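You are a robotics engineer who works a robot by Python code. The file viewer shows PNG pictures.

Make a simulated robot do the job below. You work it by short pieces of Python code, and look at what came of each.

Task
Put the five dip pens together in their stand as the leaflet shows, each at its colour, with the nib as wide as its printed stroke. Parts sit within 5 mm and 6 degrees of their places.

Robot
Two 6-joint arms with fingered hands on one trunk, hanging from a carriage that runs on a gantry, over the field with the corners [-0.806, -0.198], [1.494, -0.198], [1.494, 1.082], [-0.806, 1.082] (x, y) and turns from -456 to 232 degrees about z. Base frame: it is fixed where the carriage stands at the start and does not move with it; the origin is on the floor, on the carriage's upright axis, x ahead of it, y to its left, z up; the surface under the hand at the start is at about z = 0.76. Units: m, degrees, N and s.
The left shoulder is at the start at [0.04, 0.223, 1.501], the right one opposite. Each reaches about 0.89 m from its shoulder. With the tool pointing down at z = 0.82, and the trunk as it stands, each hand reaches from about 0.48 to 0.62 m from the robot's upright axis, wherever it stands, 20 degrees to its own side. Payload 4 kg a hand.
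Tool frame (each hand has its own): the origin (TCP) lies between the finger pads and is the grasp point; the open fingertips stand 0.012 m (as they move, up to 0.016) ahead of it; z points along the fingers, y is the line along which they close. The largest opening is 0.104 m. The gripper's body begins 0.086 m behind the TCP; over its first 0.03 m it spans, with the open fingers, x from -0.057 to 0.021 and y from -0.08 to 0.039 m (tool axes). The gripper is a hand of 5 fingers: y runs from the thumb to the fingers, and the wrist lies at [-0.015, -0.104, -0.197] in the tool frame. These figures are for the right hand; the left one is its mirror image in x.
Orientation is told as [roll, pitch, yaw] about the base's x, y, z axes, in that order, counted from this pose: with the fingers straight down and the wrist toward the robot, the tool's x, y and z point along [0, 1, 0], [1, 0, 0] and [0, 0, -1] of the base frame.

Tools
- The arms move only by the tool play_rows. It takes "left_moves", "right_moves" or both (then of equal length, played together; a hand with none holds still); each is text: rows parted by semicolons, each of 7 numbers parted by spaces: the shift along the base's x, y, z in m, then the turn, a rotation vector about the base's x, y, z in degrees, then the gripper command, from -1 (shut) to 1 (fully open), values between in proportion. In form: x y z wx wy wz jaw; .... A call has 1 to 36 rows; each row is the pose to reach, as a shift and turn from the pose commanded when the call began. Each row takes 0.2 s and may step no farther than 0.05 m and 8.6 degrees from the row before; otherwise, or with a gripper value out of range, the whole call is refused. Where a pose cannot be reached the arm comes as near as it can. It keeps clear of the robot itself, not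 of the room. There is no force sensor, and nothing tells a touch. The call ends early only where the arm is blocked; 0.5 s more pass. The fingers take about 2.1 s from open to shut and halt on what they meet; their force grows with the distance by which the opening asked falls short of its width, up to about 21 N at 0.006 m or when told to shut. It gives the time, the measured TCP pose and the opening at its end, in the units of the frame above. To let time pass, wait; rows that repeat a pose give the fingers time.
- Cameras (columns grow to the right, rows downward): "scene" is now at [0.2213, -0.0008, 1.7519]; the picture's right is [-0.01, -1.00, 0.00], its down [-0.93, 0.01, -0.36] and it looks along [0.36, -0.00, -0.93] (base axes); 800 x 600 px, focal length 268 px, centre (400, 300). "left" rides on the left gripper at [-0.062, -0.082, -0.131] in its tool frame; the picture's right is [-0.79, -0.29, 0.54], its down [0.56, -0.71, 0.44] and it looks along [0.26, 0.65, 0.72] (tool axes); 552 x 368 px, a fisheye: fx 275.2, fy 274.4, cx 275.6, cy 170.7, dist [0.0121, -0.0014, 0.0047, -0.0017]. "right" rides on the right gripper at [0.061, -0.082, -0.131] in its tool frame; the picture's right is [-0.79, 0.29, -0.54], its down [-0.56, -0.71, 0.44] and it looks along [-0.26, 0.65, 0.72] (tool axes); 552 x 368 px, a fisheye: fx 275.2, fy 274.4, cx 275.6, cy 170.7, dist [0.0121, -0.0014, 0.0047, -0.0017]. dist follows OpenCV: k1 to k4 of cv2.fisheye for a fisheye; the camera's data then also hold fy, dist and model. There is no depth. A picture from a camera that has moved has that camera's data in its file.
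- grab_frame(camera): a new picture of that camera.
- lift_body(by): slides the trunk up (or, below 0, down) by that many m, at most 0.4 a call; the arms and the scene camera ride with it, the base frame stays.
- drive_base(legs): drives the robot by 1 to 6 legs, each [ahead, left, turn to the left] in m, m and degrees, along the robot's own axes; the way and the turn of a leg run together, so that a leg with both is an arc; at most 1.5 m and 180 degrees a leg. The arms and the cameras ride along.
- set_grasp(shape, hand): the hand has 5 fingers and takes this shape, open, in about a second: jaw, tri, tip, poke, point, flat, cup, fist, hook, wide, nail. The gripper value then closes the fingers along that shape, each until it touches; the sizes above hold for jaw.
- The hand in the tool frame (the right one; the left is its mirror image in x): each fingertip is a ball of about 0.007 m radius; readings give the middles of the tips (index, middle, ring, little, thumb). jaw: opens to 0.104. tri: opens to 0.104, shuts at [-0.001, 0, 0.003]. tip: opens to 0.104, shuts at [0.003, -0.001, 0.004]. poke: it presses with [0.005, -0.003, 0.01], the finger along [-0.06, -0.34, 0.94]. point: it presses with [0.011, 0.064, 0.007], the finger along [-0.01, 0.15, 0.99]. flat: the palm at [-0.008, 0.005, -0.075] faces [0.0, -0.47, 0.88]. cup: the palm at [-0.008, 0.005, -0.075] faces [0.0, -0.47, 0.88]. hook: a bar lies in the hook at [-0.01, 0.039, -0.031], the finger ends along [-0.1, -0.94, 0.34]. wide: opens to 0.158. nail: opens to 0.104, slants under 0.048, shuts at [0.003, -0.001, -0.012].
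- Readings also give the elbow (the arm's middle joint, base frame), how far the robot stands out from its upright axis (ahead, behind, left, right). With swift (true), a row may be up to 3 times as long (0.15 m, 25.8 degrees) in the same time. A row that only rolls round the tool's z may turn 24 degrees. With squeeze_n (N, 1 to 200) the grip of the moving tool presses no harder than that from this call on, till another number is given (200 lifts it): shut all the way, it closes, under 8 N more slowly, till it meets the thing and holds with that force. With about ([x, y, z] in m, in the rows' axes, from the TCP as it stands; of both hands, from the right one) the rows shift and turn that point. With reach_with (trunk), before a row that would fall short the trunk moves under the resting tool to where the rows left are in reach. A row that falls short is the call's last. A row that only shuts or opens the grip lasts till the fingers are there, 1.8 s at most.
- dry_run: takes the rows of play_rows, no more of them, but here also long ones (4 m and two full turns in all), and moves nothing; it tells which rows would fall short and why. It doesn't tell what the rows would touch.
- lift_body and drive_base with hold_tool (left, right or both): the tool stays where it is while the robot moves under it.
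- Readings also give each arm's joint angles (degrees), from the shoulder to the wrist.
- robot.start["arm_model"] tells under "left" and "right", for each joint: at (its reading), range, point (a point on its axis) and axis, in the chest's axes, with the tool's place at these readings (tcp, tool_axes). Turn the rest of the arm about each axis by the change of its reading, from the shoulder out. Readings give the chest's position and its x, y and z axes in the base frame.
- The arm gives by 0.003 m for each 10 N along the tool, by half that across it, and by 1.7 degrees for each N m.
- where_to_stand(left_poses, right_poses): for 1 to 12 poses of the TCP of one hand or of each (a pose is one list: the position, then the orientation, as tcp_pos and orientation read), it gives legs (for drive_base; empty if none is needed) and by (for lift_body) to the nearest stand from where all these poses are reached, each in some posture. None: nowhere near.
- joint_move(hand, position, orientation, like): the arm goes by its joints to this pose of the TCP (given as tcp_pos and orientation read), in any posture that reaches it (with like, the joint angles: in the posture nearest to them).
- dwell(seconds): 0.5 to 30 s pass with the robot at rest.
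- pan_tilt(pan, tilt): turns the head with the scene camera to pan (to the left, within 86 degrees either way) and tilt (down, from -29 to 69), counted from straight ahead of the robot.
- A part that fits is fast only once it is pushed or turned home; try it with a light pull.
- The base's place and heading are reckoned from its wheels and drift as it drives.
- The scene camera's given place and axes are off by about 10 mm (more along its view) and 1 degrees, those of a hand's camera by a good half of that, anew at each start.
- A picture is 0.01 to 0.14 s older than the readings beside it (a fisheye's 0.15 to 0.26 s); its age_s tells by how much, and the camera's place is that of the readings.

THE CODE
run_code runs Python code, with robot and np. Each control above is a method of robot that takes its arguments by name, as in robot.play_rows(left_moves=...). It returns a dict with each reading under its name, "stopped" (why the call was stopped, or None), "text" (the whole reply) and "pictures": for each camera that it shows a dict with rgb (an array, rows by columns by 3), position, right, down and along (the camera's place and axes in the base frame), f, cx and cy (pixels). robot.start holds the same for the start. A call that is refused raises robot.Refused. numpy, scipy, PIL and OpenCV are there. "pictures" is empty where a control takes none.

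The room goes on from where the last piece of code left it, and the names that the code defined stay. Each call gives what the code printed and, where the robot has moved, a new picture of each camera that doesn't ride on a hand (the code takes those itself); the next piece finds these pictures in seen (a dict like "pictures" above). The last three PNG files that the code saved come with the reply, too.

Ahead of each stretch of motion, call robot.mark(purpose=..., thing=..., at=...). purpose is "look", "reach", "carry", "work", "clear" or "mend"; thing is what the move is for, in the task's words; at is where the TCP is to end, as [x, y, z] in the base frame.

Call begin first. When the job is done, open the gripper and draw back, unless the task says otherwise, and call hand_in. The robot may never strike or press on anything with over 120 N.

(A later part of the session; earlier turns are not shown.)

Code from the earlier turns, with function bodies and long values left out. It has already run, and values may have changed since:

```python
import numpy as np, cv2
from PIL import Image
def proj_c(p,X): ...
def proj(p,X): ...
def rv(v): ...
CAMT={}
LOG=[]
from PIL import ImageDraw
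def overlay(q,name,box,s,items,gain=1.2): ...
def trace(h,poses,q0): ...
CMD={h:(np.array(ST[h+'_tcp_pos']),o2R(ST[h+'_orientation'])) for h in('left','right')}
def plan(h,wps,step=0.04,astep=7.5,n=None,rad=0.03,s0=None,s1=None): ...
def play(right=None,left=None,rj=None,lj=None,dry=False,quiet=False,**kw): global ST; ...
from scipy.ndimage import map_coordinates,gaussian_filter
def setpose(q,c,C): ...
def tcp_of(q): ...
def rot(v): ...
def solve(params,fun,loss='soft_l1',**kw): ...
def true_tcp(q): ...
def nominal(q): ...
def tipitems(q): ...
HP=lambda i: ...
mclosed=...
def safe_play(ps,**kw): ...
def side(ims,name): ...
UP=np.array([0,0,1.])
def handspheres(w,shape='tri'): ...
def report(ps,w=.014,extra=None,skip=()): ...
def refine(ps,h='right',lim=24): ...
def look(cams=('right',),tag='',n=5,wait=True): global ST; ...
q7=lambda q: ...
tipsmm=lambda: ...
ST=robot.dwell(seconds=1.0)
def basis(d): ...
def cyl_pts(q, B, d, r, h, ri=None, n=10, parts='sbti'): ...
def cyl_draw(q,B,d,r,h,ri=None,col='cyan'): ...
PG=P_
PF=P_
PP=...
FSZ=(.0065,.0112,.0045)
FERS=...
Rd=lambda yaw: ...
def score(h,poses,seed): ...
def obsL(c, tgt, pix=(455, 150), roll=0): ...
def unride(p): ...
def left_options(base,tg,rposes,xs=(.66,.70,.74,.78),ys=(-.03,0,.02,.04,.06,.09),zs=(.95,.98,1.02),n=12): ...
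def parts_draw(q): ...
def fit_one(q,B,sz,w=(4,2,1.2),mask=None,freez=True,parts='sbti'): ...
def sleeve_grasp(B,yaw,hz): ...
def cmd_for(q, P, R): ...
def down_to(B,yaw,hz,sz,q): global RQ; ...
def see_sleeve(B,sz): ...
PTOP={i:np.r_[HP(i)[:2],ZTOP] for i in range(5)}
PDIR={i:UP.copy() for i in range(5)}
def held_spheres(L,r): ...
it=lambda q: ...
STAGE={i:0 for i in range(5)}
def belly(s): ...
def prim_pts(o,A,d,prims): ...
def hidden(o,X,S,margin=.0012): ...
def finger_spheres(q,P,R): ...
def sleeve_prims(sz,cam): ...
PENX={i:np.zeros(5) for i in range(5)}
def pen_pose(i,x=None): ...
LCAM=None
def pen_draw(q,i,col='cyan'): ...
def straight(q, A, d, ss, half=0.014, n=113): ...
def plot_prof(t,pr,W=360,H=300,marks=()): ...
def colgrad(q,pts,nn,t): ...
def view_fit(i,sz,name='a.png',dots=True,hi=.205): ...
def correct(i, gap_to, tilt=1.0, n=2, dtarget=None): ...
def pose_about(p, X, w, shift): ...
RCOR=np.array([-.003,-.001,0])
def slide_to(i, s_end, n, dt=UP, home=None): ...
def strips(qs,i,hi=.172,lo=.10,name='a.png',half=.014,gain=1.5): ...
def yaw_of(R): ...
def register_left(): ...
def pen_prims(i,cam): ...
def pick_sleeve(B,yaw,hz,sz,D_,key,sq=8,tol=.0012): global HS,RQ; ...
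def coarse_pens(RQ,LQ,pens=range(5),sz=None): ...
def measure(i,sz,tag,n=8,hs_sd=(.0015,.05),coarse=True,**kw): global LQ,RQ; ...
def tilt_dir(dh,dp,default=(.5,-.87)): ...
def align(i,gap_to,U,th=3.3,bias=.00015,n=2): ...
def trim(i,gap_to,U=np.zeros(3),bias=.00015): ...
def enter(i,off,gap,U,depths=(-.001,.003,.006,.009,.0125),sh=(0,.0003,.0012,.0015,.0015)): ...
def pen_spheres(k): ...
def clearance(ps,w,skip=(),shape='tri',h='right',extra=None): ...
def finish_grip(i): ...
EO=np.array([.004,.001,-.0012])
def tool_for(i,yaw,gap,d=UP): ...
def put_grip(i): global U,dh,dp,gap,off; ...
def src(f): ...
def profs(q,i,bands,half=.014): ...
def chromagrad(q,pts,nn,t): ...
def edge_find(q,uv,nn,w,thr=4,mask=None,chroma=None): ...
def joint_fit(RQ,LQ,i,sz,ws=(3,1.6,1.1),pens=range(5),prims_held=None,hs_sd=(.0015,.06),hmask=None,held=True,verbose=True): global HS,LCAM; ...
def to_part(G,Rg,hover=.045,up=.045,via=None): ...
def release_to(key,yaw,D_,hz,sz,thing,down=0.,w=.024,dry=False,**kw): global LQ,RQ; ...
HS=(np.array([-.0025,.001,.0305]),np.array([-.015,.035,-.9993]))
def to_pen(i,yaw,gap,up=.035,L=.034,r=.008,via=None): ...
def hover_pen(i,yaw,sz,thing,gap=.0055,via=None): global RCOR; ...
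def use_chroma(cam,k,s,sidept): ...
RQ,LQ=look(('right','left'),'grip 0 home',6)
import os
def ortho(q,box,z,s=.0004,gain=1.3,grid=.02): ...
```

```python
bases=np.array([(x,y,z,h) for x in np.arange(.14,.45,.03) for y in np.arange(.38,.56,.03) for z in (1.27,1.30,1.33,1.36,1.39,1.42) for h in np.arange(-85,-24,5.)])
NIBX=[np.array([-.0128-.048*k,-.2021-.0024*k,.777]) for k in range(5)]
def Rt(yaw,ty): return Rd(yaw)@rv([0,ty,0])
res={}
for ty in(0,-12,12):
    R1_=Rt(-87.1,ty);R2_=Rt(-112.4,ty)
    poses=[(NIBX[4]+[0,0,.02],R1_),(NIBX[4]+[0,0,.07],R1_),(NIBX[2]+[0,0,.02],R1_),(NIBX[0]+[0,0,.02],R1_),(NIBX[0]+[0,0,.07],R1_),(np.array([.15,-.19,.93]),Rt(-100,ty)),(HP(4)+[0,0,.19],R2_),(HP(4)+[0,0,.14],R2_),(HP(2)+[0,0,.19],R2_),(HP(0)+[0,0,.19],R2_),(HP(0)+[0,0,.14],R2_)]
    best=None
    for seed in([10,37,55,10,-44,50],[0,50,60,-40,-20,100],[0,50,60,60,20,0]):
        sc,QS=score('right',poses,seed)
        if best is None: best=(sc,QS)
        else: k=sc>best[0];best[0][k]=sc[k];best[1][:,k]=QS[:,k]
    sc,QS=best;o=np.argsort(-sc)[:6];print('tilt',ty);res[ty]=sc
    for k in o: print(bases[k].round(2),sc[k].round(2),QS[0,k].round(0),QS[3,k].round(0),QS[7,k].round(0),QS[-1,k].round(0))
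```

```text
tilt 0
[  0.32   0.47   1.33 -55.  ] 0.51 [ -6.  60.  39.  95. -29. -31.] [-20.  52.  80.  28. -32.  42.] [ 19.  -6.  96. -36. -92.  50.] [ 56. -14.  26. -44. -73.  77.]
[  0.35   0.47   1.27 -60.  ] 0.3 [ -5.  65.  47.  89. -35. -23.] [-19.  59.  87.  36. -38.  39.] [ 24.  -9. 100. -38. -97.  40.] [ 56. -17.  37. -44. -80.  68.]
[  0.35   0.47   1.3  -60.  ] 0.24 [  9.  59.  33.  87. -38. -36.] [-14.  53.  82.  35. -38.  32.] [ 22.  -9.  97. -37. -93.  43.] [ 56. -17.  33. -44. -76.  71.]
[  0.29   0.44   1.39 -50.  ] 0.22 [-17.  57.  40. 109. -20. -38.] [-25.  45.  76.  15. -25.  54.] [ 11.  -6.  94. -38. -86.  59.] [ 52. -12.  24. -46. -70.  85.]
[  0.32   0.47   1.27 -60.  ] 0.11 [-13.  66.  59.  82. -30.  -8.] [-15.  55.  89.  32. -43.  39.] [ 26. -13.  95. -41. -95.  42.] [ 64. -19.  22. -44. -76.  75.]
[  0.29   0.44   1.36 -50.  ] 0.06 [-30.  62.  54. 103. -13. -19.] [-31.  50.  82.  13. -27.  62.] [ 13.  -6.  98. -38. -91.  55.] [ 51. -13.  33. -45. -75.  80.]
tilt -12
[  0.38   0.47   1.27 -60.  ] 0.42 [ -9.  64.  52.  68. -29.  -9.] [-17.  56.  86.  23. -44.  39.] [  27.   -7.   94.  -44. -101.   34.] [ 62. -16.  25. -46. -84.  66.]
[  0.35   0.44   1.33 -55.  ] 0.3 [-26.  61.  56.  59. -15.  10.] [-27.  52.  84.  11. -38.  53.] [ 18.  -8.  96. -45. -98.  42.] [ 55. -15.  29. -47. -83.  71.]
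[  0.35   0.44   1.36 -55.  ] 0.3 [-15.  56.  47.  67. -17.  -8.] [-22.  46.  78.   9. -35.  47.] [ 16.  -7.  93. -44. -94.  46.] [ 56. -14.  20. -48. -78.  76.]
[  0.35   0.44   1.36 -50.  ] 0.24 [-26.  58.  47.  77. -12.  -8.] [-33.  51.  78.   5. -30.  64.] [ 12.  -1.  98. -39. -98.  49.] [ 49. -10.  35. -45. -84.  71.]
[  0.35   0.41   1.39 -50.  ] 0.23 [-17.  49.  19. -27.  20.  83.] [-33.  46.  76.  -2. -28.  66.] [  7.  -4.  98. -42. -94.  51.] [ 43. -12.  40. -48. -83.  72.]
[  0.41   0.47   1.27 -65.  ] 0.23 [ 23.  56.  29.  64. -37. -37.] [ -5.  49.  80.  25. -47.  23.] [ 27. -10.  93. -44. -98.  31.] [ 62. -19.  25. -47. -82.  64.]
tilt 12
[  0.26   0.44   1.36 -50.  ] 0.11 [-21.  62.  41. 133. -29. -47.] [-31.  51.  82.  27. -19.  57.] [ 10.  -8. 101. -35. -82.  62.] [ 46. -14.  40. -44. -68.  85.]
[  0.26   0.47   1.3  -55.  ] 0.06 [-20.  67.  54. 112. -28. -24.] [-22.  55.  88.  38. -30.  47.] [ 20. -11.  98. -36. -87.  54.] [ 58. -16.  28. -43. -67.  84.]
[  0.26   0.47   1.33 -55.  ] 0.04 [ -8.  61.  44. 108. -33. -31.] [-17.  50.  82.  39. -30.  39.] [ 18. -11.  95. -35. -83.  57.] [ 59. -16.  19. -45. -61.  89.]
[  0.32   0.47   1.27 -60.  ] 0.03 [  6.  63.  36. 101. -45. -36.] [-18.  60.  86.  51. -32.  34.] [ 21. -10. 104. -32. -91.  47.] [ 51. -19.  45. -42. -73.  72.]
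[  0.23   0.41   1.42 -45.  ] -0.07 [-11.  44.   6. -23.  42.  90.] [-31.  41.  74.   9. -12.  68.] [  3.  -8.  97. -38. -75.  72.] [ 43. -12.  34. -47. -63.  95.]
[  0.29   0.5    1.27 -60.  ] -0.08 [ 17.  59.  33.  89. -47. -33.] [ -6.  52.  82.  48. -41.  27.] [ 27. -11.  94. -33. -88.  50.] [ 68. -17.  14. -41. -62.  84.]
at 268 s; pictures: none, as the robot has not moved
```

```python
bases=np.array([(x,y,z,h) for x in np.arange(.17,.48,.03) for y in np.arange(.38,.57,.03) for z in (1.27,1.31,1.35,1.39,1.43) for h in np.arange(-85,-29,5.)])
PAIR={0:2,1:4,2:1,3:0,4:3};SC={}
for ty in(0,-15):
  for i,k in PAIR.items():
    R1_=Rt(-87.1,ty);R2_=Rt(-112.4,ty)
    poses=[(NIBX[k]+[0,0,.02],R1_),(NIBX[k]+[0,0,.07],R1_),(np.array([.02,-.22,.9]),Rt(-100,ty)),(np.array([.17,-.2,.95]),Rt(-105,ty)),(HP(4)+[0,-.03,.19],R2_),(HP(i)+[0,0,.18],R2_),(HP(i)+[0,0,.14],R2_)]
    best=None
    for seed in([10,37,55,10,-44,50],[0,50,60,60,-25,0]):
        sc,QS=score('right',poses,seed)
        if best is None: best=(sc,QS)
        else: m=sc>best[0];best[0][m]=sc[m];best[1][:,m]=QS[:,m]
    sc,QS=best;o=np.argsort(-sc)[:3];print('tilt',ty,'pen',i);SC[ty,i]=sc
    for j in o: print('  ',bases[j].round(2),sc[j].round(2),QS[0,j].round(0),QS[-1,j].round(0))
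```

```text
tilt 0 pen 0
   [  0.38   0.5    1.31 -60.  ] 0.64 [  5.  55.  48.  68. -35. -14.] [ 57. -13.  29. -41. -72.  70.]
   [  0.38   0.5    1.27 -60.  ] 0.61 [ -5.  62.  59.  69. -35.  -2.] [ 58. -13.  36. -40. -78.  66.]
   [  0.41   0.5    1.27 -60.  ] 0.61 [  1.  61.  50.  76. -37. -15.] [ 53. -12.  46. -39. -81.  61.]
tilt 0 pen 1
   [  0.29   0.5    1.31 -55.  ] 0.65 [ -5.  60.  46.  82. -30. -17.] [ 54. -12.  36. -42. -77.  71.]
   [  0.29   0.53   1.27 -55.  ] 0.62 [  3.  62.  43.  79. -36. -17.] [ 62. -10.  28. -39. -76.  71.]
   [  0.29   0.47   1.35 -55.  ] 0.55 [ -8.  57.  46.  85. -26. -20.] [ 47. -14.  41. -45. -76.  73.]
tilt 0 pen 2
   [  0.2    0.5    1.39 -45.  ] 1.13 [-17.  45.  67.  20. -27.  49.] [ 46.  -6.  36. -41. -74.  80.]
   [  0.2    0.53   1.35 -45.  ] 1.12 [-17.  50.  70.  27. -30.  47.] [ 52.  -4.  33. -38. -75.  77.]
   [  0.26   0.56   1.31 -50.  ] 1.12 [ -5.  53.  64.  42. -35.  25.] [ 53.  -3.  40. -36. -77.  68.]
tilt 0 pen 3
   [  0.2    0.56   1.35 -45.  ] 1.42 [ -4.  44.  65.  24. -36.  39.] [ 44.   0.  49. -34. -79.  70.]
   [  0.17   0.56   1.35 -45.  ] 1.4 [ -2.  42.  66.  20. -39.  40.] [ 49.  -2.  39. -37. -76.  74.]
   [  0.26   0.56   1.31 -50.  ] 1.4 [ -3.  49.  69.  33. -39.  32.] [ 42.  -1.  61. -33. -85.  61.]
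tilt 0 pen 4
   [  0.17   0.56   1.31 -50.  ] 1.11 [ -4.  53.  62.  44. -34.  22.] [ 43.  -5.  58. -37. -85.  64.]
   [  0.23   0.56   1.27 -55.  ] 1.08 [  3.  55.  59.  52. -40.  10.] [ 42.  -7.  67. -37. -89.  55.]
   [  0.2    0.56   1.31 -50.  ] 0.97 [ -4.  55.  58.  51. -32.  16.] [ 40.  -3.  65. -35. -86.  61.]
tilt -15 pen 0
   [  0.41   0.47   1.35 -55.  ] 0.73 [-14.  54.  52.  41. -21.  13.] [ 52.  -9.  31. -46. -82.  66.]
   [  0.47   0.47   1.31 -60.  ] 0.67 [ -2.  57.  46.  58. -27. -11.] [ 48. -11.  47. -46. -87.  54.]
   [  0.44   0.47   1.35 -60.  ] 0.66 [  4.  50.  41.  51. -25. -12.] [ 52. -12.  30. -47. -80.  64.]
tilt -15 pen 1
   [  0.38   0.5    1.27 -60.  ] 0.58 [ 10.  58.  38.  59. -33. -21.] [ 57. -13.  37. -46. -88.  57.]
   [  0.35   0.5    1.31 -55.  ] 0.56 [ -1.  58.  40.  61. -26. -13.] [ 56. -10.  31. -45. -85.  63.]
   [  0.29   0.44   1.39 -50.  ] 0.54 [-24.  50.  51.  25. -12.  35.] [ 51. -12.  26. -48. -82.  76.]
tilt -15 pen 2
   [  0.32   0.53   1.35 -50.  ] 1.17 [ -8.  48.  58.  20. -32.  32.] [ 48.  -3.  40. -41. -84.  62.]
   [  0.23   0.47   1.43 -40.  ] 1.17 [-23.  40.  61.  -6. -28.  67.] [ 44.  -2.  33. -42. -82.  77.]
   [  0.26   0.5    1.39 -45.  ] 1.16 [-17.  44.  63.   5. -31.  52.] [ 48.  -3.  32. -42. -82.  71.]
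tilt -15 pen 3
   [  0.29   0.56   1.35 -50.  ] 1.5 [  4.  41.  56.  11. -39.  30.] [ 46.  -0.  43. -40. -84.  60.]
   [  0.2    0.5    1.43 -40.  ] 1.45 [-11.  35.  59.  -7. -36.  58.] [ 41.  -0.  38. -40. -83.  74.]
   [  0.23   0.53   1.39 -45.  ] 1.41 [ -4.  38.  60.   1. -39.  45.] [ 45.  -1.  37. -41. -83.  69.]
tilt -15 pen 4
   [  0.17   0.56   1.35 -45.  ] 1.29 [ -6.  48.  55.  18. -33.  36.] [ 48.  -1.  39. -40. -87.  65.]
   [  0.17   0.53   1.35 -45.  ] 1.28 [-16.  50.  64.  14. -34.  47.] [ 43.  -4.  49. -42. -91.  64.]
   [  0.2    0.56   1.35 -50.  ] 1.22 [  5.  44.  48.  19. -33.  22.] [ 48.  -4.  39. -42. -85.  64.]
at 268 s; pictures: none, as the robot has not moved
```

```python
TRX=np.array([np.cos(np.radians(2.9)),np.sin(np.radians(2.9)),0]);TRY=np.array([-TRX[1],TRX[0],0])
BOX=[(np.array([-.1085,-.2068,.7705]),np.array([.1205,.015,.0045]))]+[(np.array([x,y,.772]),np.array([.004,.010,.006])) for x,y in((.089,-.168),(.087,-.123),(.085,-.078),(.083,-.033),(.081,.012))]
BOX+=[(np.array([-.0175-.048*k,-.103-.0024*k,.770]),np.array([.0037,.0037,.004])) for k in range(5)]+[(np.array([-.022-.048*k,-.013-.0024*k,.7685]),np.array([.0037,.0037,.0025])) for k in range(5)]
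NIBS={k:NIBX[k] for k in range(5)}
def tray_clear(P,R,w,skip=None,shape='tri',S=None):
    S=handspheres(w,shape) if S is None else S;X=P+S[:,:3]@R.T;M=np.c_[TRX,TRY,UP];m=[]
    bx=BOX+[(np.array(p)+[0,0,.013],np.array([.0075,.002,.0135])) for k,p in NIBS.items() if k!=skip]
    for c,hh in bx: m.append((np.linalg.norm(np.maximum(np.abs((X-c)@M)-hh,0),axis=1)-S[:,3]).min())
    for k,p in FERS.items():
        if k!=skip: m.append((np.hypot(np.maximum(np.linalg.norm(X[:,:2]-np.array(p)[:2],axis=1)-.0065,0),np.maximum(X[:,2]-.7772,0))-S[:,3]).min())
    return round(min(m)*1000,1)
for key in 'abcde':
    print(key)
    for yaw in(-75,-80,-85,-90,-105,-120,-135,-150,-165,-180):
        G,R=sleeve_grasp(FERS[key],yaw,.0125);t=trace('right',[(G+[0,0,.1],R),(G+[0,0,.045],R),(G,R)],[10,37,0,55,10,-44,50]);print('   ',yaw,tray_clear(G,R,.023,key),tray_clear(G,R,.009,key),'margin',t[:,7].min().round(0),'sv',t[:,8].min().round(1),t[-1,:6].round(0))
```

```text
a
    -75 14.1 18.5 margin -116.0 sv 0.4 [-39.  47.  70. -57.   6. 115.]
    -80 15.8 19.4 margin -85.0 sv 0.0 [-39.  49.  70. -77.   4. 141.]
    -85 17.5 20.5 margin -116.0 sv 1.0 [-39.  42.  83.  -2. -15.  63.]
    -90 17.3 21.6 margin -342.0 sv 0.6 [-66.  97.  94. -49. -44. 172.]
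    -105 16.7 16.3 margin -41.0 sv 0.2 [-37.  39.  85. -11. -31.  83.]
    -120 9.2 9.5 margin 11.0 sv 3.3 [-34.  36.  87. -11. -44.  91.]
    -135 1.2 4.3 margin 21.0 sv 4.8 [-29.  33.  87. -11. -56.  99.]
    -150 -2.6 2.7 margin 29.0 sv 5.6 [-25.  31.  86.  -9. -67. 107.]
    -165 0.2 5.5 margin 24.0 sv 5.9 [-19.  29.  83.  -7. -77. 115.]
    -180 3.4 9.2 margin 14.0 sv 6.1 [-14.  28.  80.  -3. -86. 123.]
b
    -75 10.6 15.7 margin -45.0 sv 0.0 [-37.  47.  64. -37.  10.  94.]
    -80 12.6 17.6 margin -237.0 sv 0.7 [-38.  48.  65. -41.   6. 103.]
    -85 12.0 18.1 margin -125.0 sv 0.2 [-38.  48.  65. -53.   3. 120.]
    -90 11.8 17.6 margin -126.0 sv 0.3 [-39.  45.  77.  -2. -12.  69.]
    -105 10.3 16.1 margin -94.0 sv 1.5 [-37.  43.  79.  -8. -24.  85.]
    -120 13.0 19.0 margin -34.0 sv 0.1 [-35.  40.  82.  -8. -37.  93.]
    -135 12.2 17.0 margin 11.0 sv 2.9 [-31.  38.  82.  -6. -50. 100.]
    -150 9.3 15.7 margin 22.0 sv 4.3 [-26.  36.  82.  -4. -62. 107.]
    -165 9.1 15.8 margin 31.0 sv 5.1 [-20.  34.  79.  -1. -72. 115.]
    -180 11.6 17.5 margin 22.0 sv 5.5 [-15.  33.  76.   2. -81. 123.]
c
    -75 20.1 21.8 margin 41.0 sv 4.3 [  4.  38.  56.  48. -31. -11.]
    -80 21.8 23.0 margin 42.0 sv 4.5 [  3.  37.  57.  40. -30.   0.]
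    -85 23.6 24.2 margin 43.0 sv 4.7 [  3.  36.  58.  32. -30.  11.]
    -90 25.4 25.4 margin 43.0 sv 5.0 [  3.  34.  58.  24. -31.  21.]
    -105 22.5 22.5 margin 41.0 sv 6.1 [  4.  31.  56.   6. -35.  46.]
    -120 17.6 17.6 margin 39.0 sv 7.3 [  7.  29.  54.  -5. -43.  65.]
    -135 15.7 15.7 margin 34.0 sv 7.7 [ 11.  27.  49. -12. -51.  80.]
    -150 10.9 10.7 margin 27.0 sv 6.2 [ 18.  25.  42. -16. -57.  92.]
    -165 3.4 4.1 margin 14.0 sv 3.8 [ 26.  23.  29. -19. -62. 104.]
    -180 -3.0 -0.1 margin -46.0 sv 1.0 [ 36.  22.  13. -19. -63. 115.]
d
    -75 -1.4 0.0 margin 42.0 sv 3.8 [ -1.  42.  57.  57. -29. -15.]
    -80 0.3 0.1 margin 43.0 sv 4.0 [ -1.  41.  58.  48. -28.  -3.]
    -85 2.1 -0.8 margin 44.0 sv 4.2 [ -2.  39.  59.  39. -28.   9.]
    -90 2.3 -1.6 margin 44.0 sv 4.5 [ -2.  38.  59.  30. -28.  19.]
    -105 -0.7 -4.3 margin 43.0 sv 5.6 [ -1.  35.  58.  11. -33.  46.]
    -120 -2.4 -7.0 margin 42.0 sv 7.0 [  1.  33.  57.  -1. -41.  65.]
    -135 -6.3 -7.0 margin 38.0 sv 8.2 [  6.  30.  53.  -7. -49.  80.]
    -150 -7.0 -7.0 margin 32.0 sv 7.0 [ 12.  28.  47. -11. -57.  91.]
    -165 -7.0 -7.0 margin 22.0 sv 5.0 [ 19.  27.  37. -13. -63. 102.]
    -180 -9.5 -9.8 margin -1.0 sv 1.0 [ 34.  25.  14. -17. -61. 114.]
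e
    -75 -2.2 2.8 margin -16.0 sv 0.0 [  4.  53.  21. 114. -39. -77.]
    -80 -0.5 3.7 margin -9.0 sv 0.0 [ -4.  54.  32. 112. -31. -63.]
    -85 1.2 4.7 margin 15.0 sv 0.3 [-11.  54.  42. 104. -24. -46.]
    -90 3.0 5.7 margin 17.0 sv 0.9 [-14.  53.  47.  90. -19. -27.]
    -105 8.3 9.0 margin 17.0 sv 1.5 [-17.  48.  52.  43. -16.  30.]
    -120 11.8 12.6 margin 18.0 sv 3.0 [-17.  46.  52.  18. -22.  63.]
    -135 9.8 16.0 margin 25.0 sv 4.4 [-14.  44.  52.  10. -33.  81.]
    -150 10.9 12.5 margin 33.0 sv 5.3 [ -9.  42.  50.   7. -44.  91.]
    -165 10.9 9.1 margin 30.0 sv 5.7 [ -2.  41.  45.   6. -53.  99.]
    -180 5.9 5.7 margin 18.0 sv 3.6 [  9.  39.  33.   4. -59. 106.]
at 268 s; pictures: none, as the robot has not moved
```

```python
FERS['c']=(.0617,-.227,.766)
Bn=release_to('c',-95,FERS,.0125,FSZ,"grip sleeve",w=.022)
```

```text
[  2.  17.  21.  28.  44.  51.  63.  83. 105. 132. 153. 160. 172. 185. 194. 198.]
n 13 pens 28.0 left hand 155 margin 28.0 sv 6.5 maxdq 7.0 end [ -3.  38.  70.  19. -39.  36.]
[  2.  17.  21.  28.  44.  51.  63.  83. 105. 132. 153. 160. 172. 185. 194. 198.]
n 13 pens 28.0 left hand 155 margin 28.0 sv 6.5 maxdq 7.0 end [ -3.  38.  70.  19. -39.  36.]
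right n 16 t 272.9 pos [0.0645, -0.2265, 0.8225] err mm [ 4.2  0.6 -1. ] deg [-0.09  0.11  0.3 ] w 0.0224 q [-2.7, 38.2, 0.0, 69.7, 18.9, -38.7, 35.6] chest [0.3862, 0.4555, 1.3881]
part moved by mm [0.6 0.1 0. ] 37 0.79
at 273 s; pictures: scene, a.png
```

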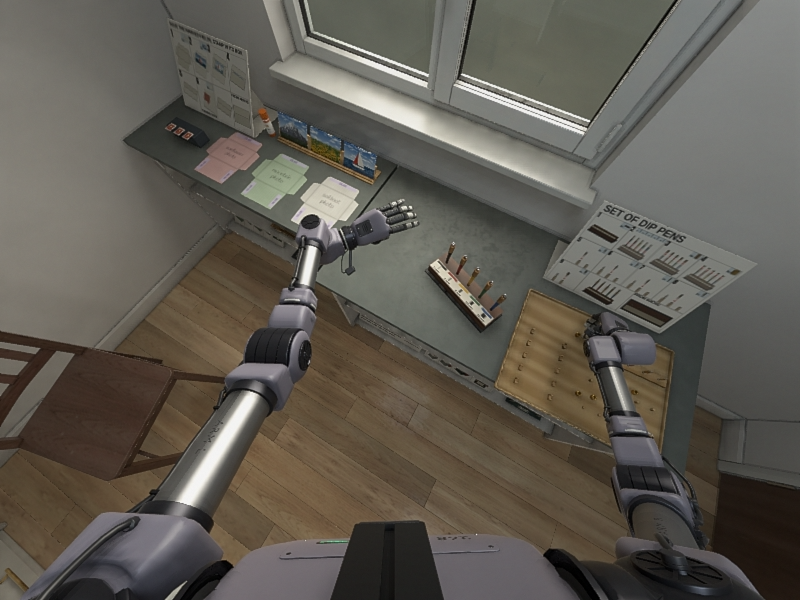

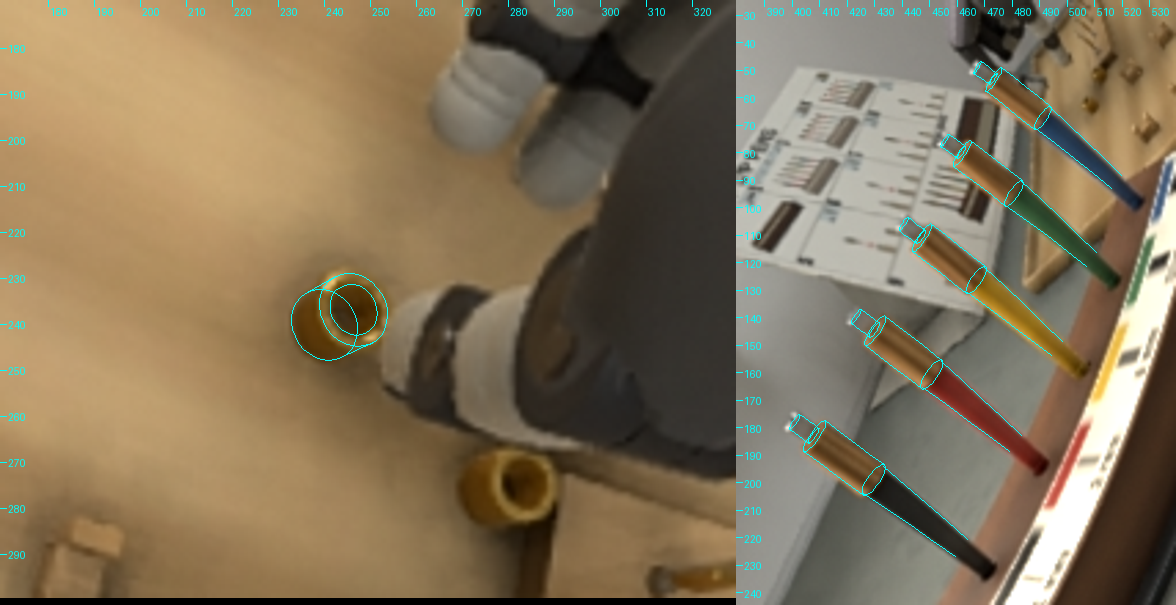

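```python
RQa=RQ
B2,t=down_to(Bn,-95,.0125,FSZ,RQ);print((B2-Bn)*1000)
overlay(RQ,'b.png',(235,180,315,260),10,[],1.5)
```

```text
right n 4 t 274.6 pos [0.0639, -0.2266, 0.7776] err mm [ 4.5 -0.1 -1.7] deg [-0.21 -0.08  0.1 ] w 0.0224 q [2.9, 33.5, 0.0, 57.4, 17.6, -31.7, 30.6] chest [0.3861, 0.4555, 1.3881]
sleeve in tool mm [-0.9  0.8 -0. ] 46 1.15 height 11.7 [[6.5, 18.3, 3.7], [-9.8, 18.8, 4.5], [0.5, -19.3, 2.6]]
[ 0.288  -0.2877  0.0001]
at 275 s; pictures: scene, a.png, b.png
```

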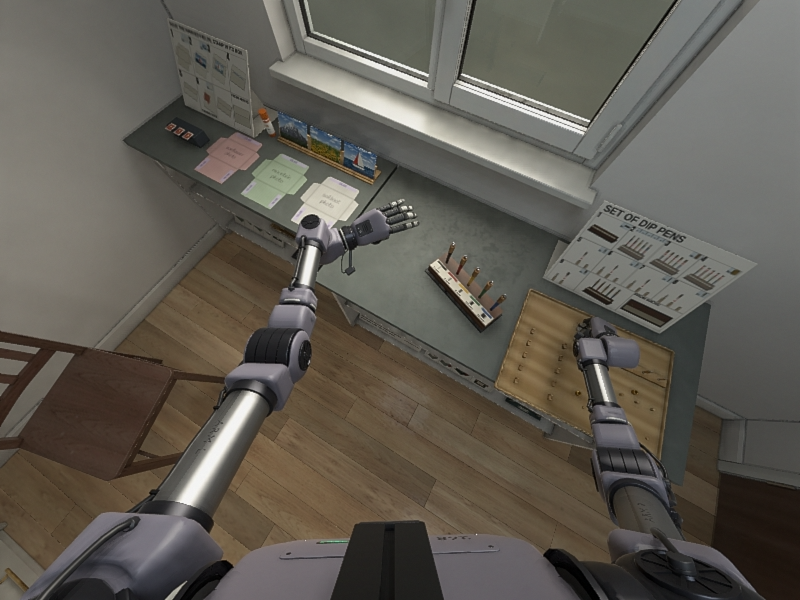

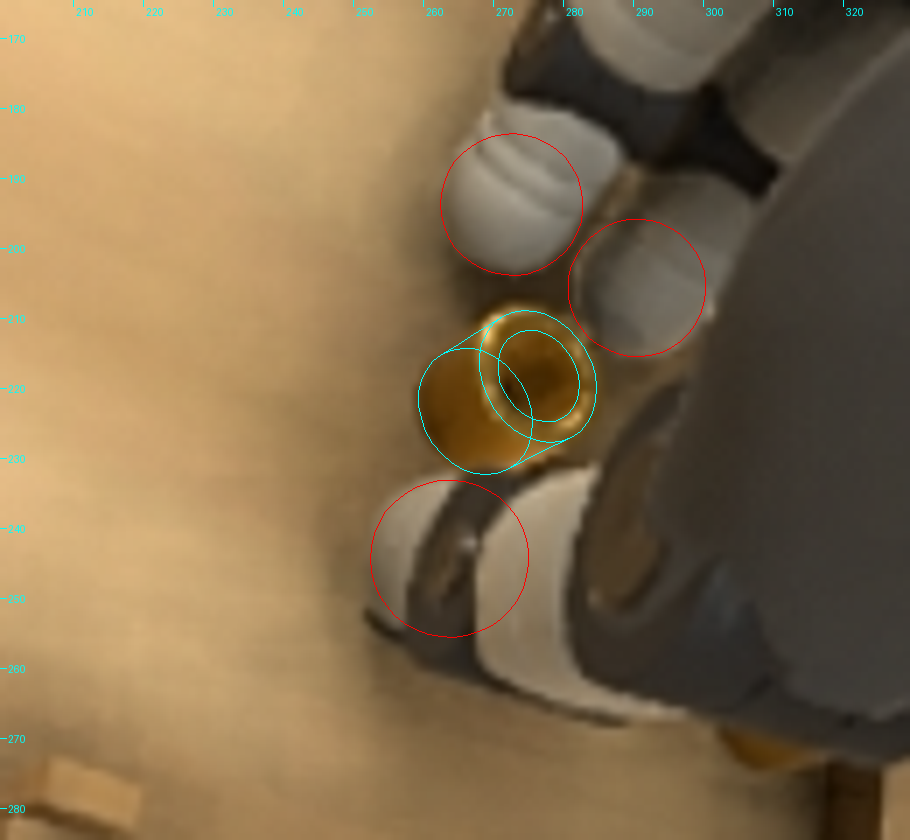

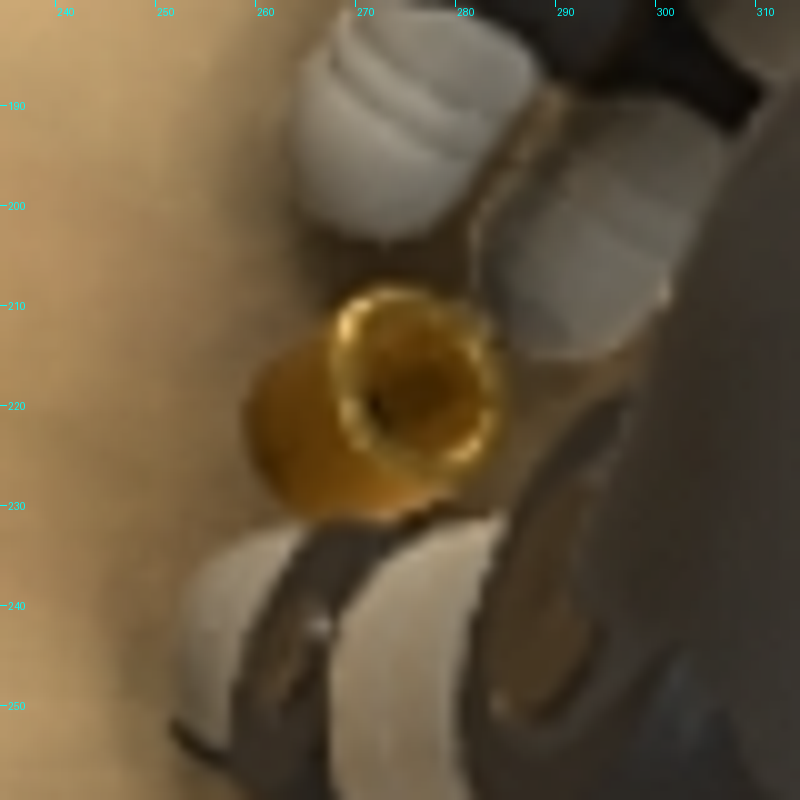

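```python
FOPEN=RQ
def pinch_at(B2,sz,D_,key,mv=np.zeros(3),sq=8,box=(235,180,315,260)):
    global HS,RQ
    P0,Rc=CMD['right'];P,R=true_tcp(RQ)
    play([(P0+mv,Rc)]*3,rj=[-1]*3,squeeze_n=sq,quiet=True);print('closed',ST['right_gripper_width'],tipsmm(),ST['right_tcp_pos'])
    HS=(R.T@(B2-P-mv),R.T@UP);del D_[key]
    RQ,=look(('right',),'closed sleeve',6,wait=False);nominal(RQ);side([overlay(RQ,None,box,9,cyl_draw(RQ,B2,UP,*sz)+tipitems(RQ),1.6),overlay(RQ,None,box,9,[],1.6)],'c.png')
pinch_at(B2,FSZ,FERS,'c',mv=np.array([0,0,.0008]));print(HS)
```

```text
closed 0.0037 [[5.8, 8.2, 3.5], [-10.6, 9.2, 3.9], [-0.8, -10.9, 2.5]] [0.0648, -0.227, 0.7794]
(array([-0.0009,  0.0008,  0.0125]), array([ 0.0017,  0.0017, -0.9999]))
at 277 s; pictures: scene, c.png
```

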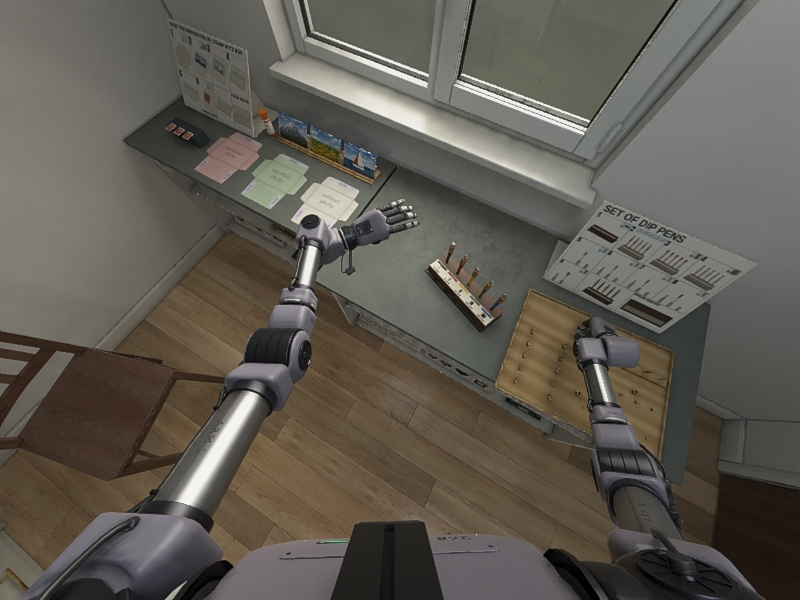

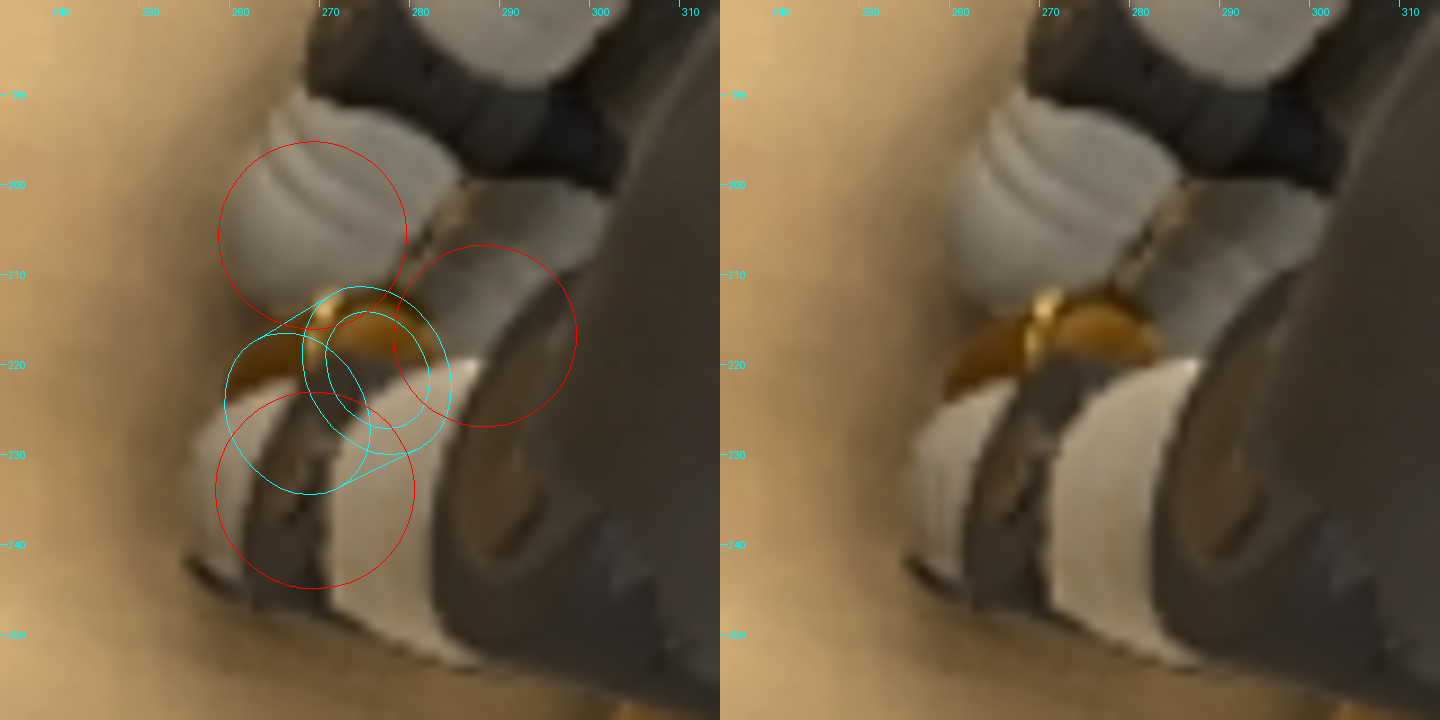

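```python
HS=(np.array([-.0012,-.0002,.0128]),np.array([0,.02,-.9998]));TILT=3.5
def carry_to(i,yaw,gap,sz,thing,via=None,up=.035):
    P0,R0_=CMD['right'];Pe,Re=tool_for(i,yaw,gap);Pe=Pe-EO;y0=yaw_of(R0_);Ry=lambda t:Rd(y0+(yaw-y0)*t)
    w1=P0+[0,0,up];w3=P0+(Pe-P0)*.68;w3[2]=Pe[2]+.006;w3[0]=min(w3[0],.29);t3=np.clip((w3[0]-P0[0])/(Pe[0]-P0[0]),.3,.9);w3[1]=P0[1]+(Pe[1]-P0[1])*t3;w2=P0+(w3-P0)*.4;w2[2]=.90
    W=[(w1,R0_)]+([(w2,Ry(t3*.45)),(w3,Ry(min(.9,t3*1.1)))] if via is None else [(np.array(v[:3]),Rd(v[3])) for v in via])+[(Pe+[0,0,.008],Re),(Pe,Re)]
    ps=refine(plan('right',W,rad=.03,step=.045,s0=.25,s1=.15));ex=held_spheres(sz[1],sz[0]);print(clearance(ps,.008,extra=ex));report(ps,.008,extra=ex);assert clearance(ps,.008,extra=ex).min()>8
    robot.mark(purpose="carry",thing=thing,at=list(Pe+EO-[0,0,gap]));safe_play(ps)
carry_to(0,-48,.027,FSZ,"ferrule")
RQ,LQ=look(('right','left'),'high 0',10);nominal(RQ);register_left()
c=proj(LQ,PTOP[0]+[0,0,.012])[0].astype(int)
side([overlay(RQ,None,(215,185,305,275),8,[],1.5),overlay(LQ,None,(c[0]-40,c[1]-40,c[0]+40,c[1]+40),9,[],1.5)],'a.png')
```

```text
[194. 193. 179. 167. 161. 154. 126. 102.  81.  70.  57.  44.  38.  38.  30.  25.]
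n 16 pens 25.0 left hand 95 margin 17.0 sv 5.7 maxdq 9.0 end [ 39.  -6.  63.   0. -68.  -9.]
right n 16 t 281.0 pos [0.5669, -0.2327, 0.9693] err mm [5.1 0.  0.6] deg [-0.4  -0.23  0.2 ] w 0.0036 q [38.6, -5.8, 0.0, 63.5, 0.6, -67.5, -9.2] chest [0.3861, 0.4555, 1.3881]
at 281 s; pictures: scene, a.png
```

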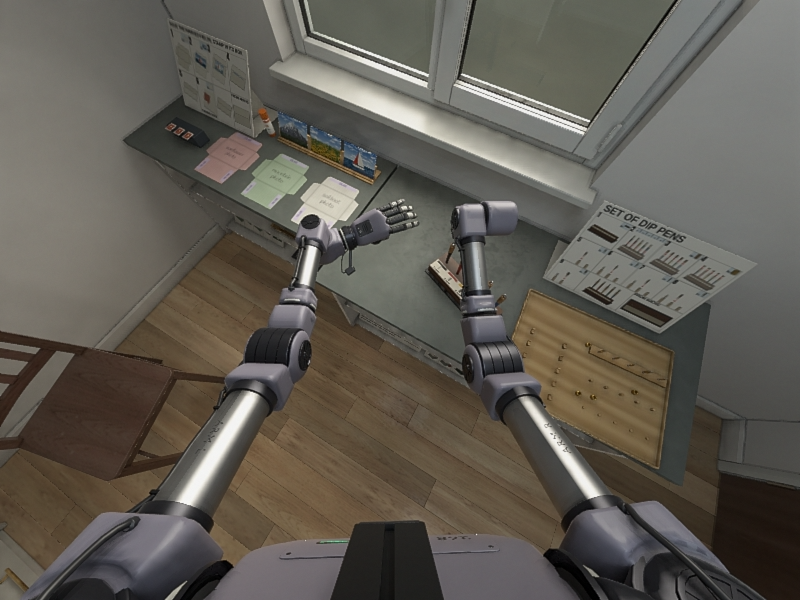

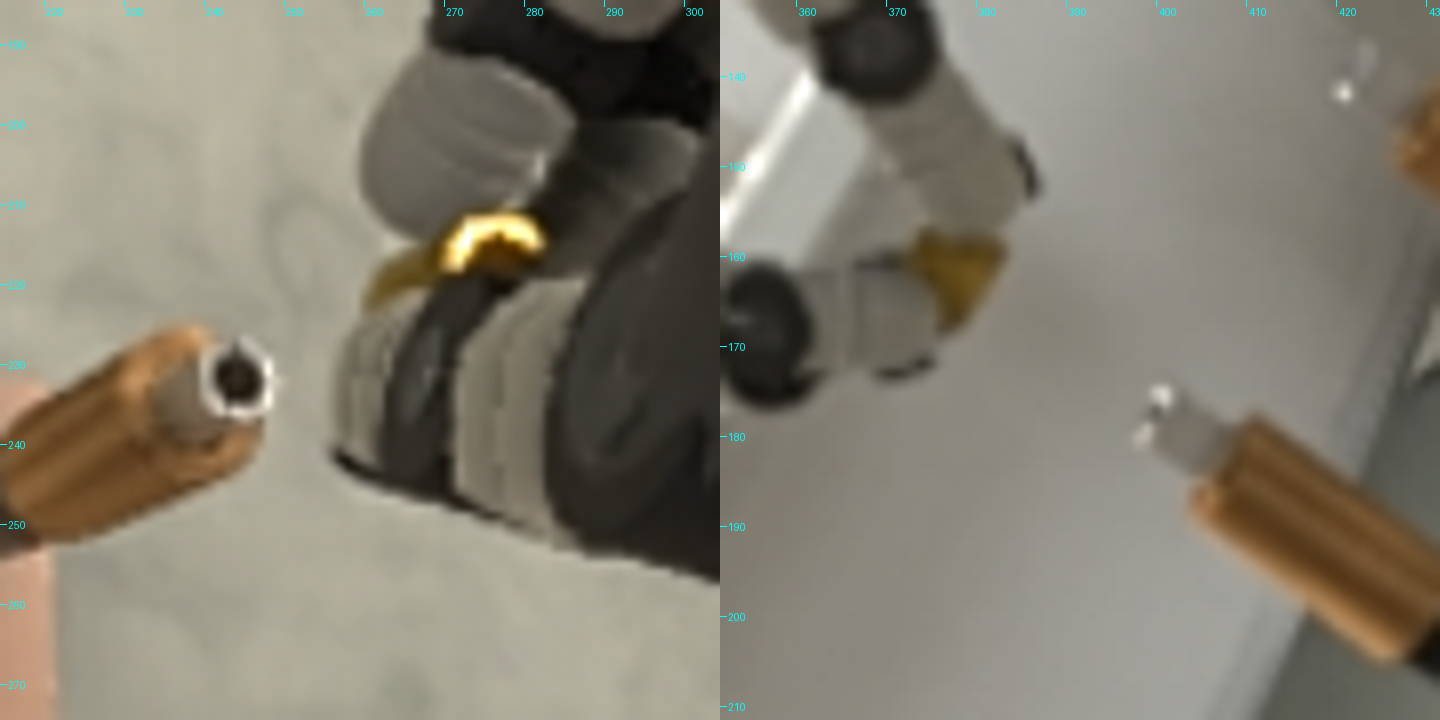

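```python
ECC={k:np.zeros(2) for k in range(5)};STOP=.1623
def fer_prims(cam):
    r,h,ri=FSZ
    if cam=='left': return [('s',np.arange(.0008,h,.0008),r+.0001),('r',0.0002,r-.0002,'near'),('r',h,r-.0004,'far')]
    return [('s',np.arange(.001,h-.001,.001),r),('r',0.0002,r,'near'),('r',h,r-.0002,'far')]
def jfit(i,held_prims,hsz,ws=(2.2,1.5,1.2),pens=None,hs_sd=(.0015,.05),ecc_sd=.0004,wt={},verbose=True,l_sd=(.0006,.0015),r_sd=(.002,.003),hchroma=('left','right'),extra=None):
    global HS,LCAM,MOUTH,FITP
    pens=sorted(set(pens or[])|{i});P0,R0_=tcp_of(RQ);nominal(RQ);cL0,CL0=LCAM;H0_=HS;b1,b2=basis(H0_[1]);QQ={'right':RQ,'left':LQ};E0=ECC[i].copy()
    def cams(P):
        R=rot(P['r'][3:])@R0_;T=P0+P['r'][:3];return {'right':(T+R@CAMT['right'][0],R@CAMT['right'][1]),'left':(cL0+P['l'][:3],rot(P['l'][3:])@CL0)},(T,R)
    def heldt(P): d=H0_[1]+P['h'][3]*b1+P['h'][4]*b2;return H0_[0]+P['h'][:3],d/np.linalg.norm(d)
    def objs(P,T):
        o={k:pen_pose(k,P['p%d'%k]) for k in pens};A,d=o[i];o['g']=(A+np.r_[E0+P['e'],0],d);o['m']=(A+d*(STOP+P['st'][0]),d)
        if held_prims: a,d=heldt(P);o['h']=(T[0]+T[1]@a,T[1]@d)
        return o
    def prims(k,cam):
        if k=='h': return held_prims(cam)
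        if k=='g': return [('s',np.arange(.119,.148,.0015),.008),('r',.150,.008,'far'),('r',.116,.008,'near')] if STAGE[i]==1 else [('s',np.arange(.119,.148,.0015),.008),('r',.116,.008,'near')]
        if k=='m':
            if STAGE[i]==1: return [('s',np.arange(-.009,-.001,.001),.00385)]+([('r',0,.0027,'all')]*2 if cam=='right' else [('r',0,.00385,'far')])
            return [('s',np.arange(-.010,-.002,.001),FSZ[0])]+([('r',0,.0027,'all')]*2 if cam=='right' else [])
        return [('s',np.arange(.055,.111,.005),None)] if k==i else pen_prims(k,cam)
    P={'r':np.r_[RCOR,0,0,0],'l':np.zeros(6),'h':np.zeros(5),'e':np.zeros(2),'st':np.zeros(1),**{'p%d'%k:PENX[k].copy() for k in pens}}
    for ww in ws:
        C_,T=cams(P);O=objs(P,T);FS=finger_spheres(RQ,*T);obs=[]
        HSp=np.array([np.r_[O['h'][0]+s*O['h'][1],hsz[0]] for s in np.linspace(hsz[0]*.7,hsz[1]-hsz[0]*.5,6)]) if held_prims else np.zeros((0,4))
        for cam,q in QQ.items():
            c,Cm=C_[cam]
            for k,(A,d) in O.items():
                pr=prims(k,cam)
                if not pr: continue
                X,Tt=prim_pts(c,A,d,pr);uv=proj_c(q,(X-c)@Cm);tt=proj_c(q,(X+1e-4*Tt-c)@Cm)-uv;tt/=np.linalg.norm(tt,axis=1)[:,None];nn=np.c_[-tt[:,1],tt[:,0]];s_=(X-A)@d;sp=Tt@d>.99
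                chroma=np.ones(len(X),bool) if(k=='h' and cam in hchroma) else (sp&(s_>.118)&(s_<.15)) if(cam=='left' and k not in('h','m')) else sp if(k=='m' and STAGE[i]>1) else None
                e,ok=edge_find(q,uv,nn,ww,thr=3,mask=mclosed if cam=='right' and k!='h' else None,chroma=chroma)
                ok&=~(hidden(c,X,FS,-.0003) if k=='h' else hidden(c,X,np.vstack([FS,HSp])))
                if k=='h' and cam=='right': ok&=mthumb(uv)
                if ok.any(): obs.append((cam,k,pr,e[ok],nn[ok],ok))
        def f(P):
            C_,T=cams(P);O=objs(P,T);r=[]
            for cam,k,pr,e,nn,ok in obs:
                c,Cm=C_[cam];X=prim_pts(c,*O[k],pr)[0][ok];r.append(((proj_c(QQ[cam],(X-c)@Cm)-e)*nn).sum(1)/.3*wt.get((cam[0],k),1))
            if extra: r.append(extra(C_,O,P))
            r+=[P['r'][:3]/r_sd[0],P['r'][3:]/r_sd[1],P['l'][:3]/l_sd[0],P['l'][3:]/l_sd[1],P['h'][:3]/hs_sd[0],P['h'][3:]/hs_sd[1],P['e']/ecc_sd,P['st']/.0003]+[P['p%d'%k]/[.0005,.0005,.03,.03,.0003] for k in pens]
            return np.concatenate(r)
        P,sd,s=solve(P,f,loss='soft_l1')
    C_,T=cams(P);O=objs(P,T);FITP=(P,sd,O)
    for cam,q in QQ.items(): setpose(q,*C_[cam]);q['obs']=np.vstack([e for c,k,pr,e,nn,ok in obs if c==cam and k in(i,'h','g','m')]+[np.zeros((0,2))])
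    RQ['T']=T;LCAM=C_['left'];ECC[i]=E0+P['e'];MOUTH=O['m'][0]
    for k in pens: PENX[k]=P['p%d'%k];A,d=O[k];PTOP[k]=A+STOP*d;PDIR[k]=d
    PTOP[i]=MOUTH
    if not held_prims: return
    HS=heldt(P);B,d=O['h'];dp=PDIR[i];v=B-MOUTH;gap=v@dp;off=v-gap*dp
    if verbose: print('  offset mm',(off[:2]*1000).round(2),'gap',round(gap*1000,1),'tilt part',np.degrees(d[:2]).round(1),'pen',np.degrees(dp[:2]).round(1),'| in hand',(HS[0]*1000).round(1),np.degrees(HS[1][:2]).round(1),'| cam',(P['r'][:3]*1000).round(1),'ecc',(ECC[i]*1000).round(2),'top',(P['st']*1000).round(2),'n',[(c[0]+str(k),len(e)) for c,k,pr,e,nn,ok in obs if k in('h','g','m')],'res',np.median(np.abs(s.fun)).round(2))
    return off,gap,d,dp
def mthumb(uv): return uv[:,1]<np.interp(uv[:,0],[250,256,259,266,276,290],[245,231,223,219.5,218,216])
def view2(i,hd,name='a.png',hi=.205,lo=.13,box=(220,195,292,262),extra=lambda q:[]):
    O=FITP[2];it=lambda q:hd(q,*O['h'])+cyl_draw(q,O['g'][0]+.116*O['g'][1],O['g'][1],.008,.034)+cyl_draw(q,MOUTH-.0115*PDIR[i],PDIR[i],.00385 if STAGE[i]<2 else FSZ[0],.0115,.0027,col='magenta')+extra(q)
    c=proj(LQ,(MOUTH+O['h'][0])/2)[0].astype(int);ims=[]
    for q,bx,s_ in((RQ,box,8.4),(LQ,(c[0]-26,c[1]-26,c[0]+26,c[1]+26),10.8)):
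        a=overlay(q,None,bx,s_,it(q),1.5);D_=ImageDraw.Draw(a)
        for u,v in(q['obs']+.5-bx[:2])*s_: D_.ellipse([u-1.3,v-1.3,u+1.3,v+1.3],fill='red')
        ims.append(a)
    A,dp=pen_pose(i)
    for q in(RQ,LQ):
        t,S_=straight(q,A,dp,np.linspace(hi,lo,562),half=.0134,n=201);a=Image.fromarray(np.clip(S_*1.5,0,255).astype(np.uint8));D_=ImageDraw.Draw(a)
        for r in(-.0065,0,.0065):
            for y in range(0,a.height,14): D_.line([100+r/.000134,y,100+r/.000134,y+3],fill='cyan')
        ims.append(a)
    side(ims,name)
fer_draw=lambda q,B,d:cyl_draw(q,B,d,*FSZ,col='lime')
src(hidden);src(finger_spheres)
RCOR=np.array([-.0017,0,.0008]);good=coarse_pens(RQ,LQ,sz=FSZ);print(good)
off,gap,dh,dp=jfit(0,fer_prims,FSZ,pens=good);view2(0,fer_draw)
```

```text
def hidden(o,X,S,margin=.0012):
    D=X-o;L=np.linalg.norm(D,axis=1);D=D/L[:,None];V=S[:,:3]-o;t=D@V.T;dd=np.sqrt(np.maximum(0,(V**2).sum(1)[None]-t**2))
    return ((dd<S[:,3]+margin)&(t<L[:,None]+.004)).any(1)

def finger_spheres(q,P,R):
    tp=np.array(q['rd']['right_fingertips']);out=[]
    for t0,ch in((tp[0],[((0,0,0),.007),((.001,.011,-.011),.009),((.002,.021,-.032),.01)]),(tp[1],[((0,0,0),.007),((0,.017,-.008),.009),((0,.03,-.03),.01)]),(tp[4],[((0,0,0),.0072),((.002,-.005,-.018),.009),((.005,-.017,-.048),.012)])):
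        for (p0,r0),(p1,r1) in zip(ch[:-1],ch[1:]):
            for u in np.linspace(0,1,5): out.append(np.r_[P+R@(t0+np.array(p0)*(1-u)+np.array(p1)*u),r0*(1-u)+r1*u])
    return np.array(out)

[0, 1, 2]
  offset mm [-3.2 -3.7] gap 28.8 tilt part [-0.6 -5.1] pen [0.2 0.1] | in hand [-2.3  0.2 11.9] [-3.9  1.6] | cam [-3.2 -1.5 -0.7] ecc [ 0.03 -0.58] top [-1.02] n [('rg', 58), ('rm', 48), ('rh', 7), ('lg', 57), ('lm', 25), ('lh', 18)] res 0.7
at 281 s; pictures: a.png
```

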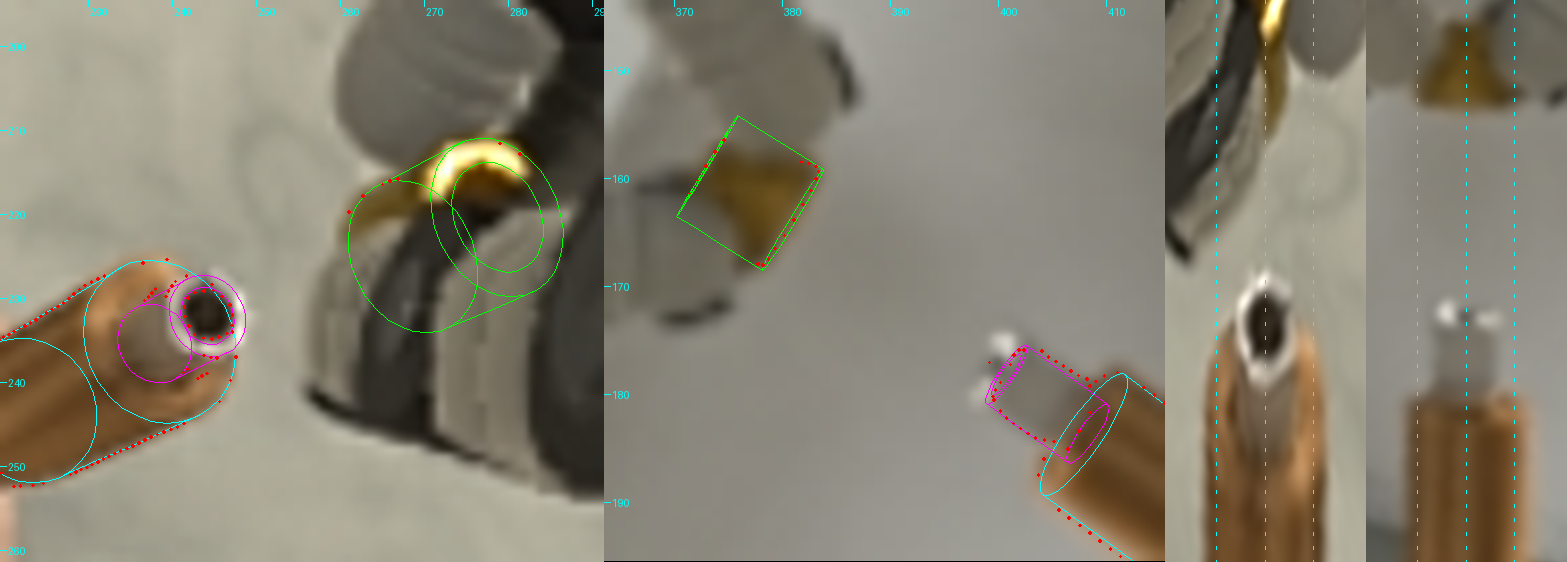

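```python
def fit_shape(views):
    P={'sz':np.array([.0066,.0064,.0112,.0045]),**{'b%d'%j:np.zeros(3) for j in range(len(views))}}
    def pts(P,j):
        q,B,_=views[j];rb,rt,h,ri=P['sz'];s=np.arange(.0015,.010,.001);return prim_pts(q['position'],np.array(B)+P['b%d'%j],UP,[('s',s,rb+(rt-rb)*s/.0112),('r',0,rb,'near'),('r',h,rt,'all'),('r',h,ri,'all')])
    for w in(2.5,1.5,1.1):
        obs=[]
        for j,(q,B,mk) in enumerate(views):
            X,Tt=pts(P,j);uv=proj(q,X);tt=proj(q,X+1e-4*Tt)-uv;tt/=np.linalg.norm(tt,axis=1)[:,None];nn=np.c_[-tt[:,1],tt[:,0]];e,ok=edge_find(q,uv,nn,w,thr=3);ok&=mk(uv);obs.append((e,nn,ok))
        f=lambda P:np.concatenate([(((proj(views[j][0],pts(P,j)[0])-e)*nn).sum(1)/.3)[ok] for j,(e,nn,ok) in enumerate(obs)]+[P['b%d'%j]/[.005,.005,.0005] for j in range(len(views))])
        P,sd,s=solve(P,f,loss='soft_l1')
    ims=[]
    for j,(q,B,_) in enumerate(views):
        c=proj(q,np.array(B)+[0,0,.006])[0].astype(int);bx=(c[0]-18,c[1]-18,c[0]+18,c[1]+18);a=overlay(q,None,bx,10,[],1.5);D_=ImageDraw.Draw(a)
        for u,v in(obs[j][0][obs[j][2]]+.5-bx[:2])*10: D_.ellipse([u-1.5,v-1.5,u+1.5,v+1.5],fill='red')
        for u,v in(proj(q,pts(P,j)[0])+.5-bx[:2])*10: D_.ellipse([u-1.2,v-1.2,u+1.2,v+1.2],fill='cyan')
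        ims.append(a)
    side(ims,'b.png');print({k:(v*1000).round(2) for k,v in P.items()});return P
al=lambda uv:np.ones(len(uv),bool);nominal(LOG[219])
_=fit_shape([(FOPEN,B2,lambda uv:uv[:,1]<230),(RQa,Bn,al),(RQa,FERS['d'],lambda uv:uv[:,1]>269),(LOG[219],Bn,al),(LOG[219],FERS['d'],al)])
```

```text
{'sz': array([ 6.21,  6.8 , 12.06,  4.73]), 'b0': array([-0.67, -1.24, -2.66]), 'b1': array([ 0.26,  0.34, -0.08]), 'b2': array([ 0.47,  0.85, -0.16]), 'b3': array([-0.54, -0.41,  0.76]), 'b4': array([0.11, 0.29, 0.61])}
at 281 s; pictures: b.png
```

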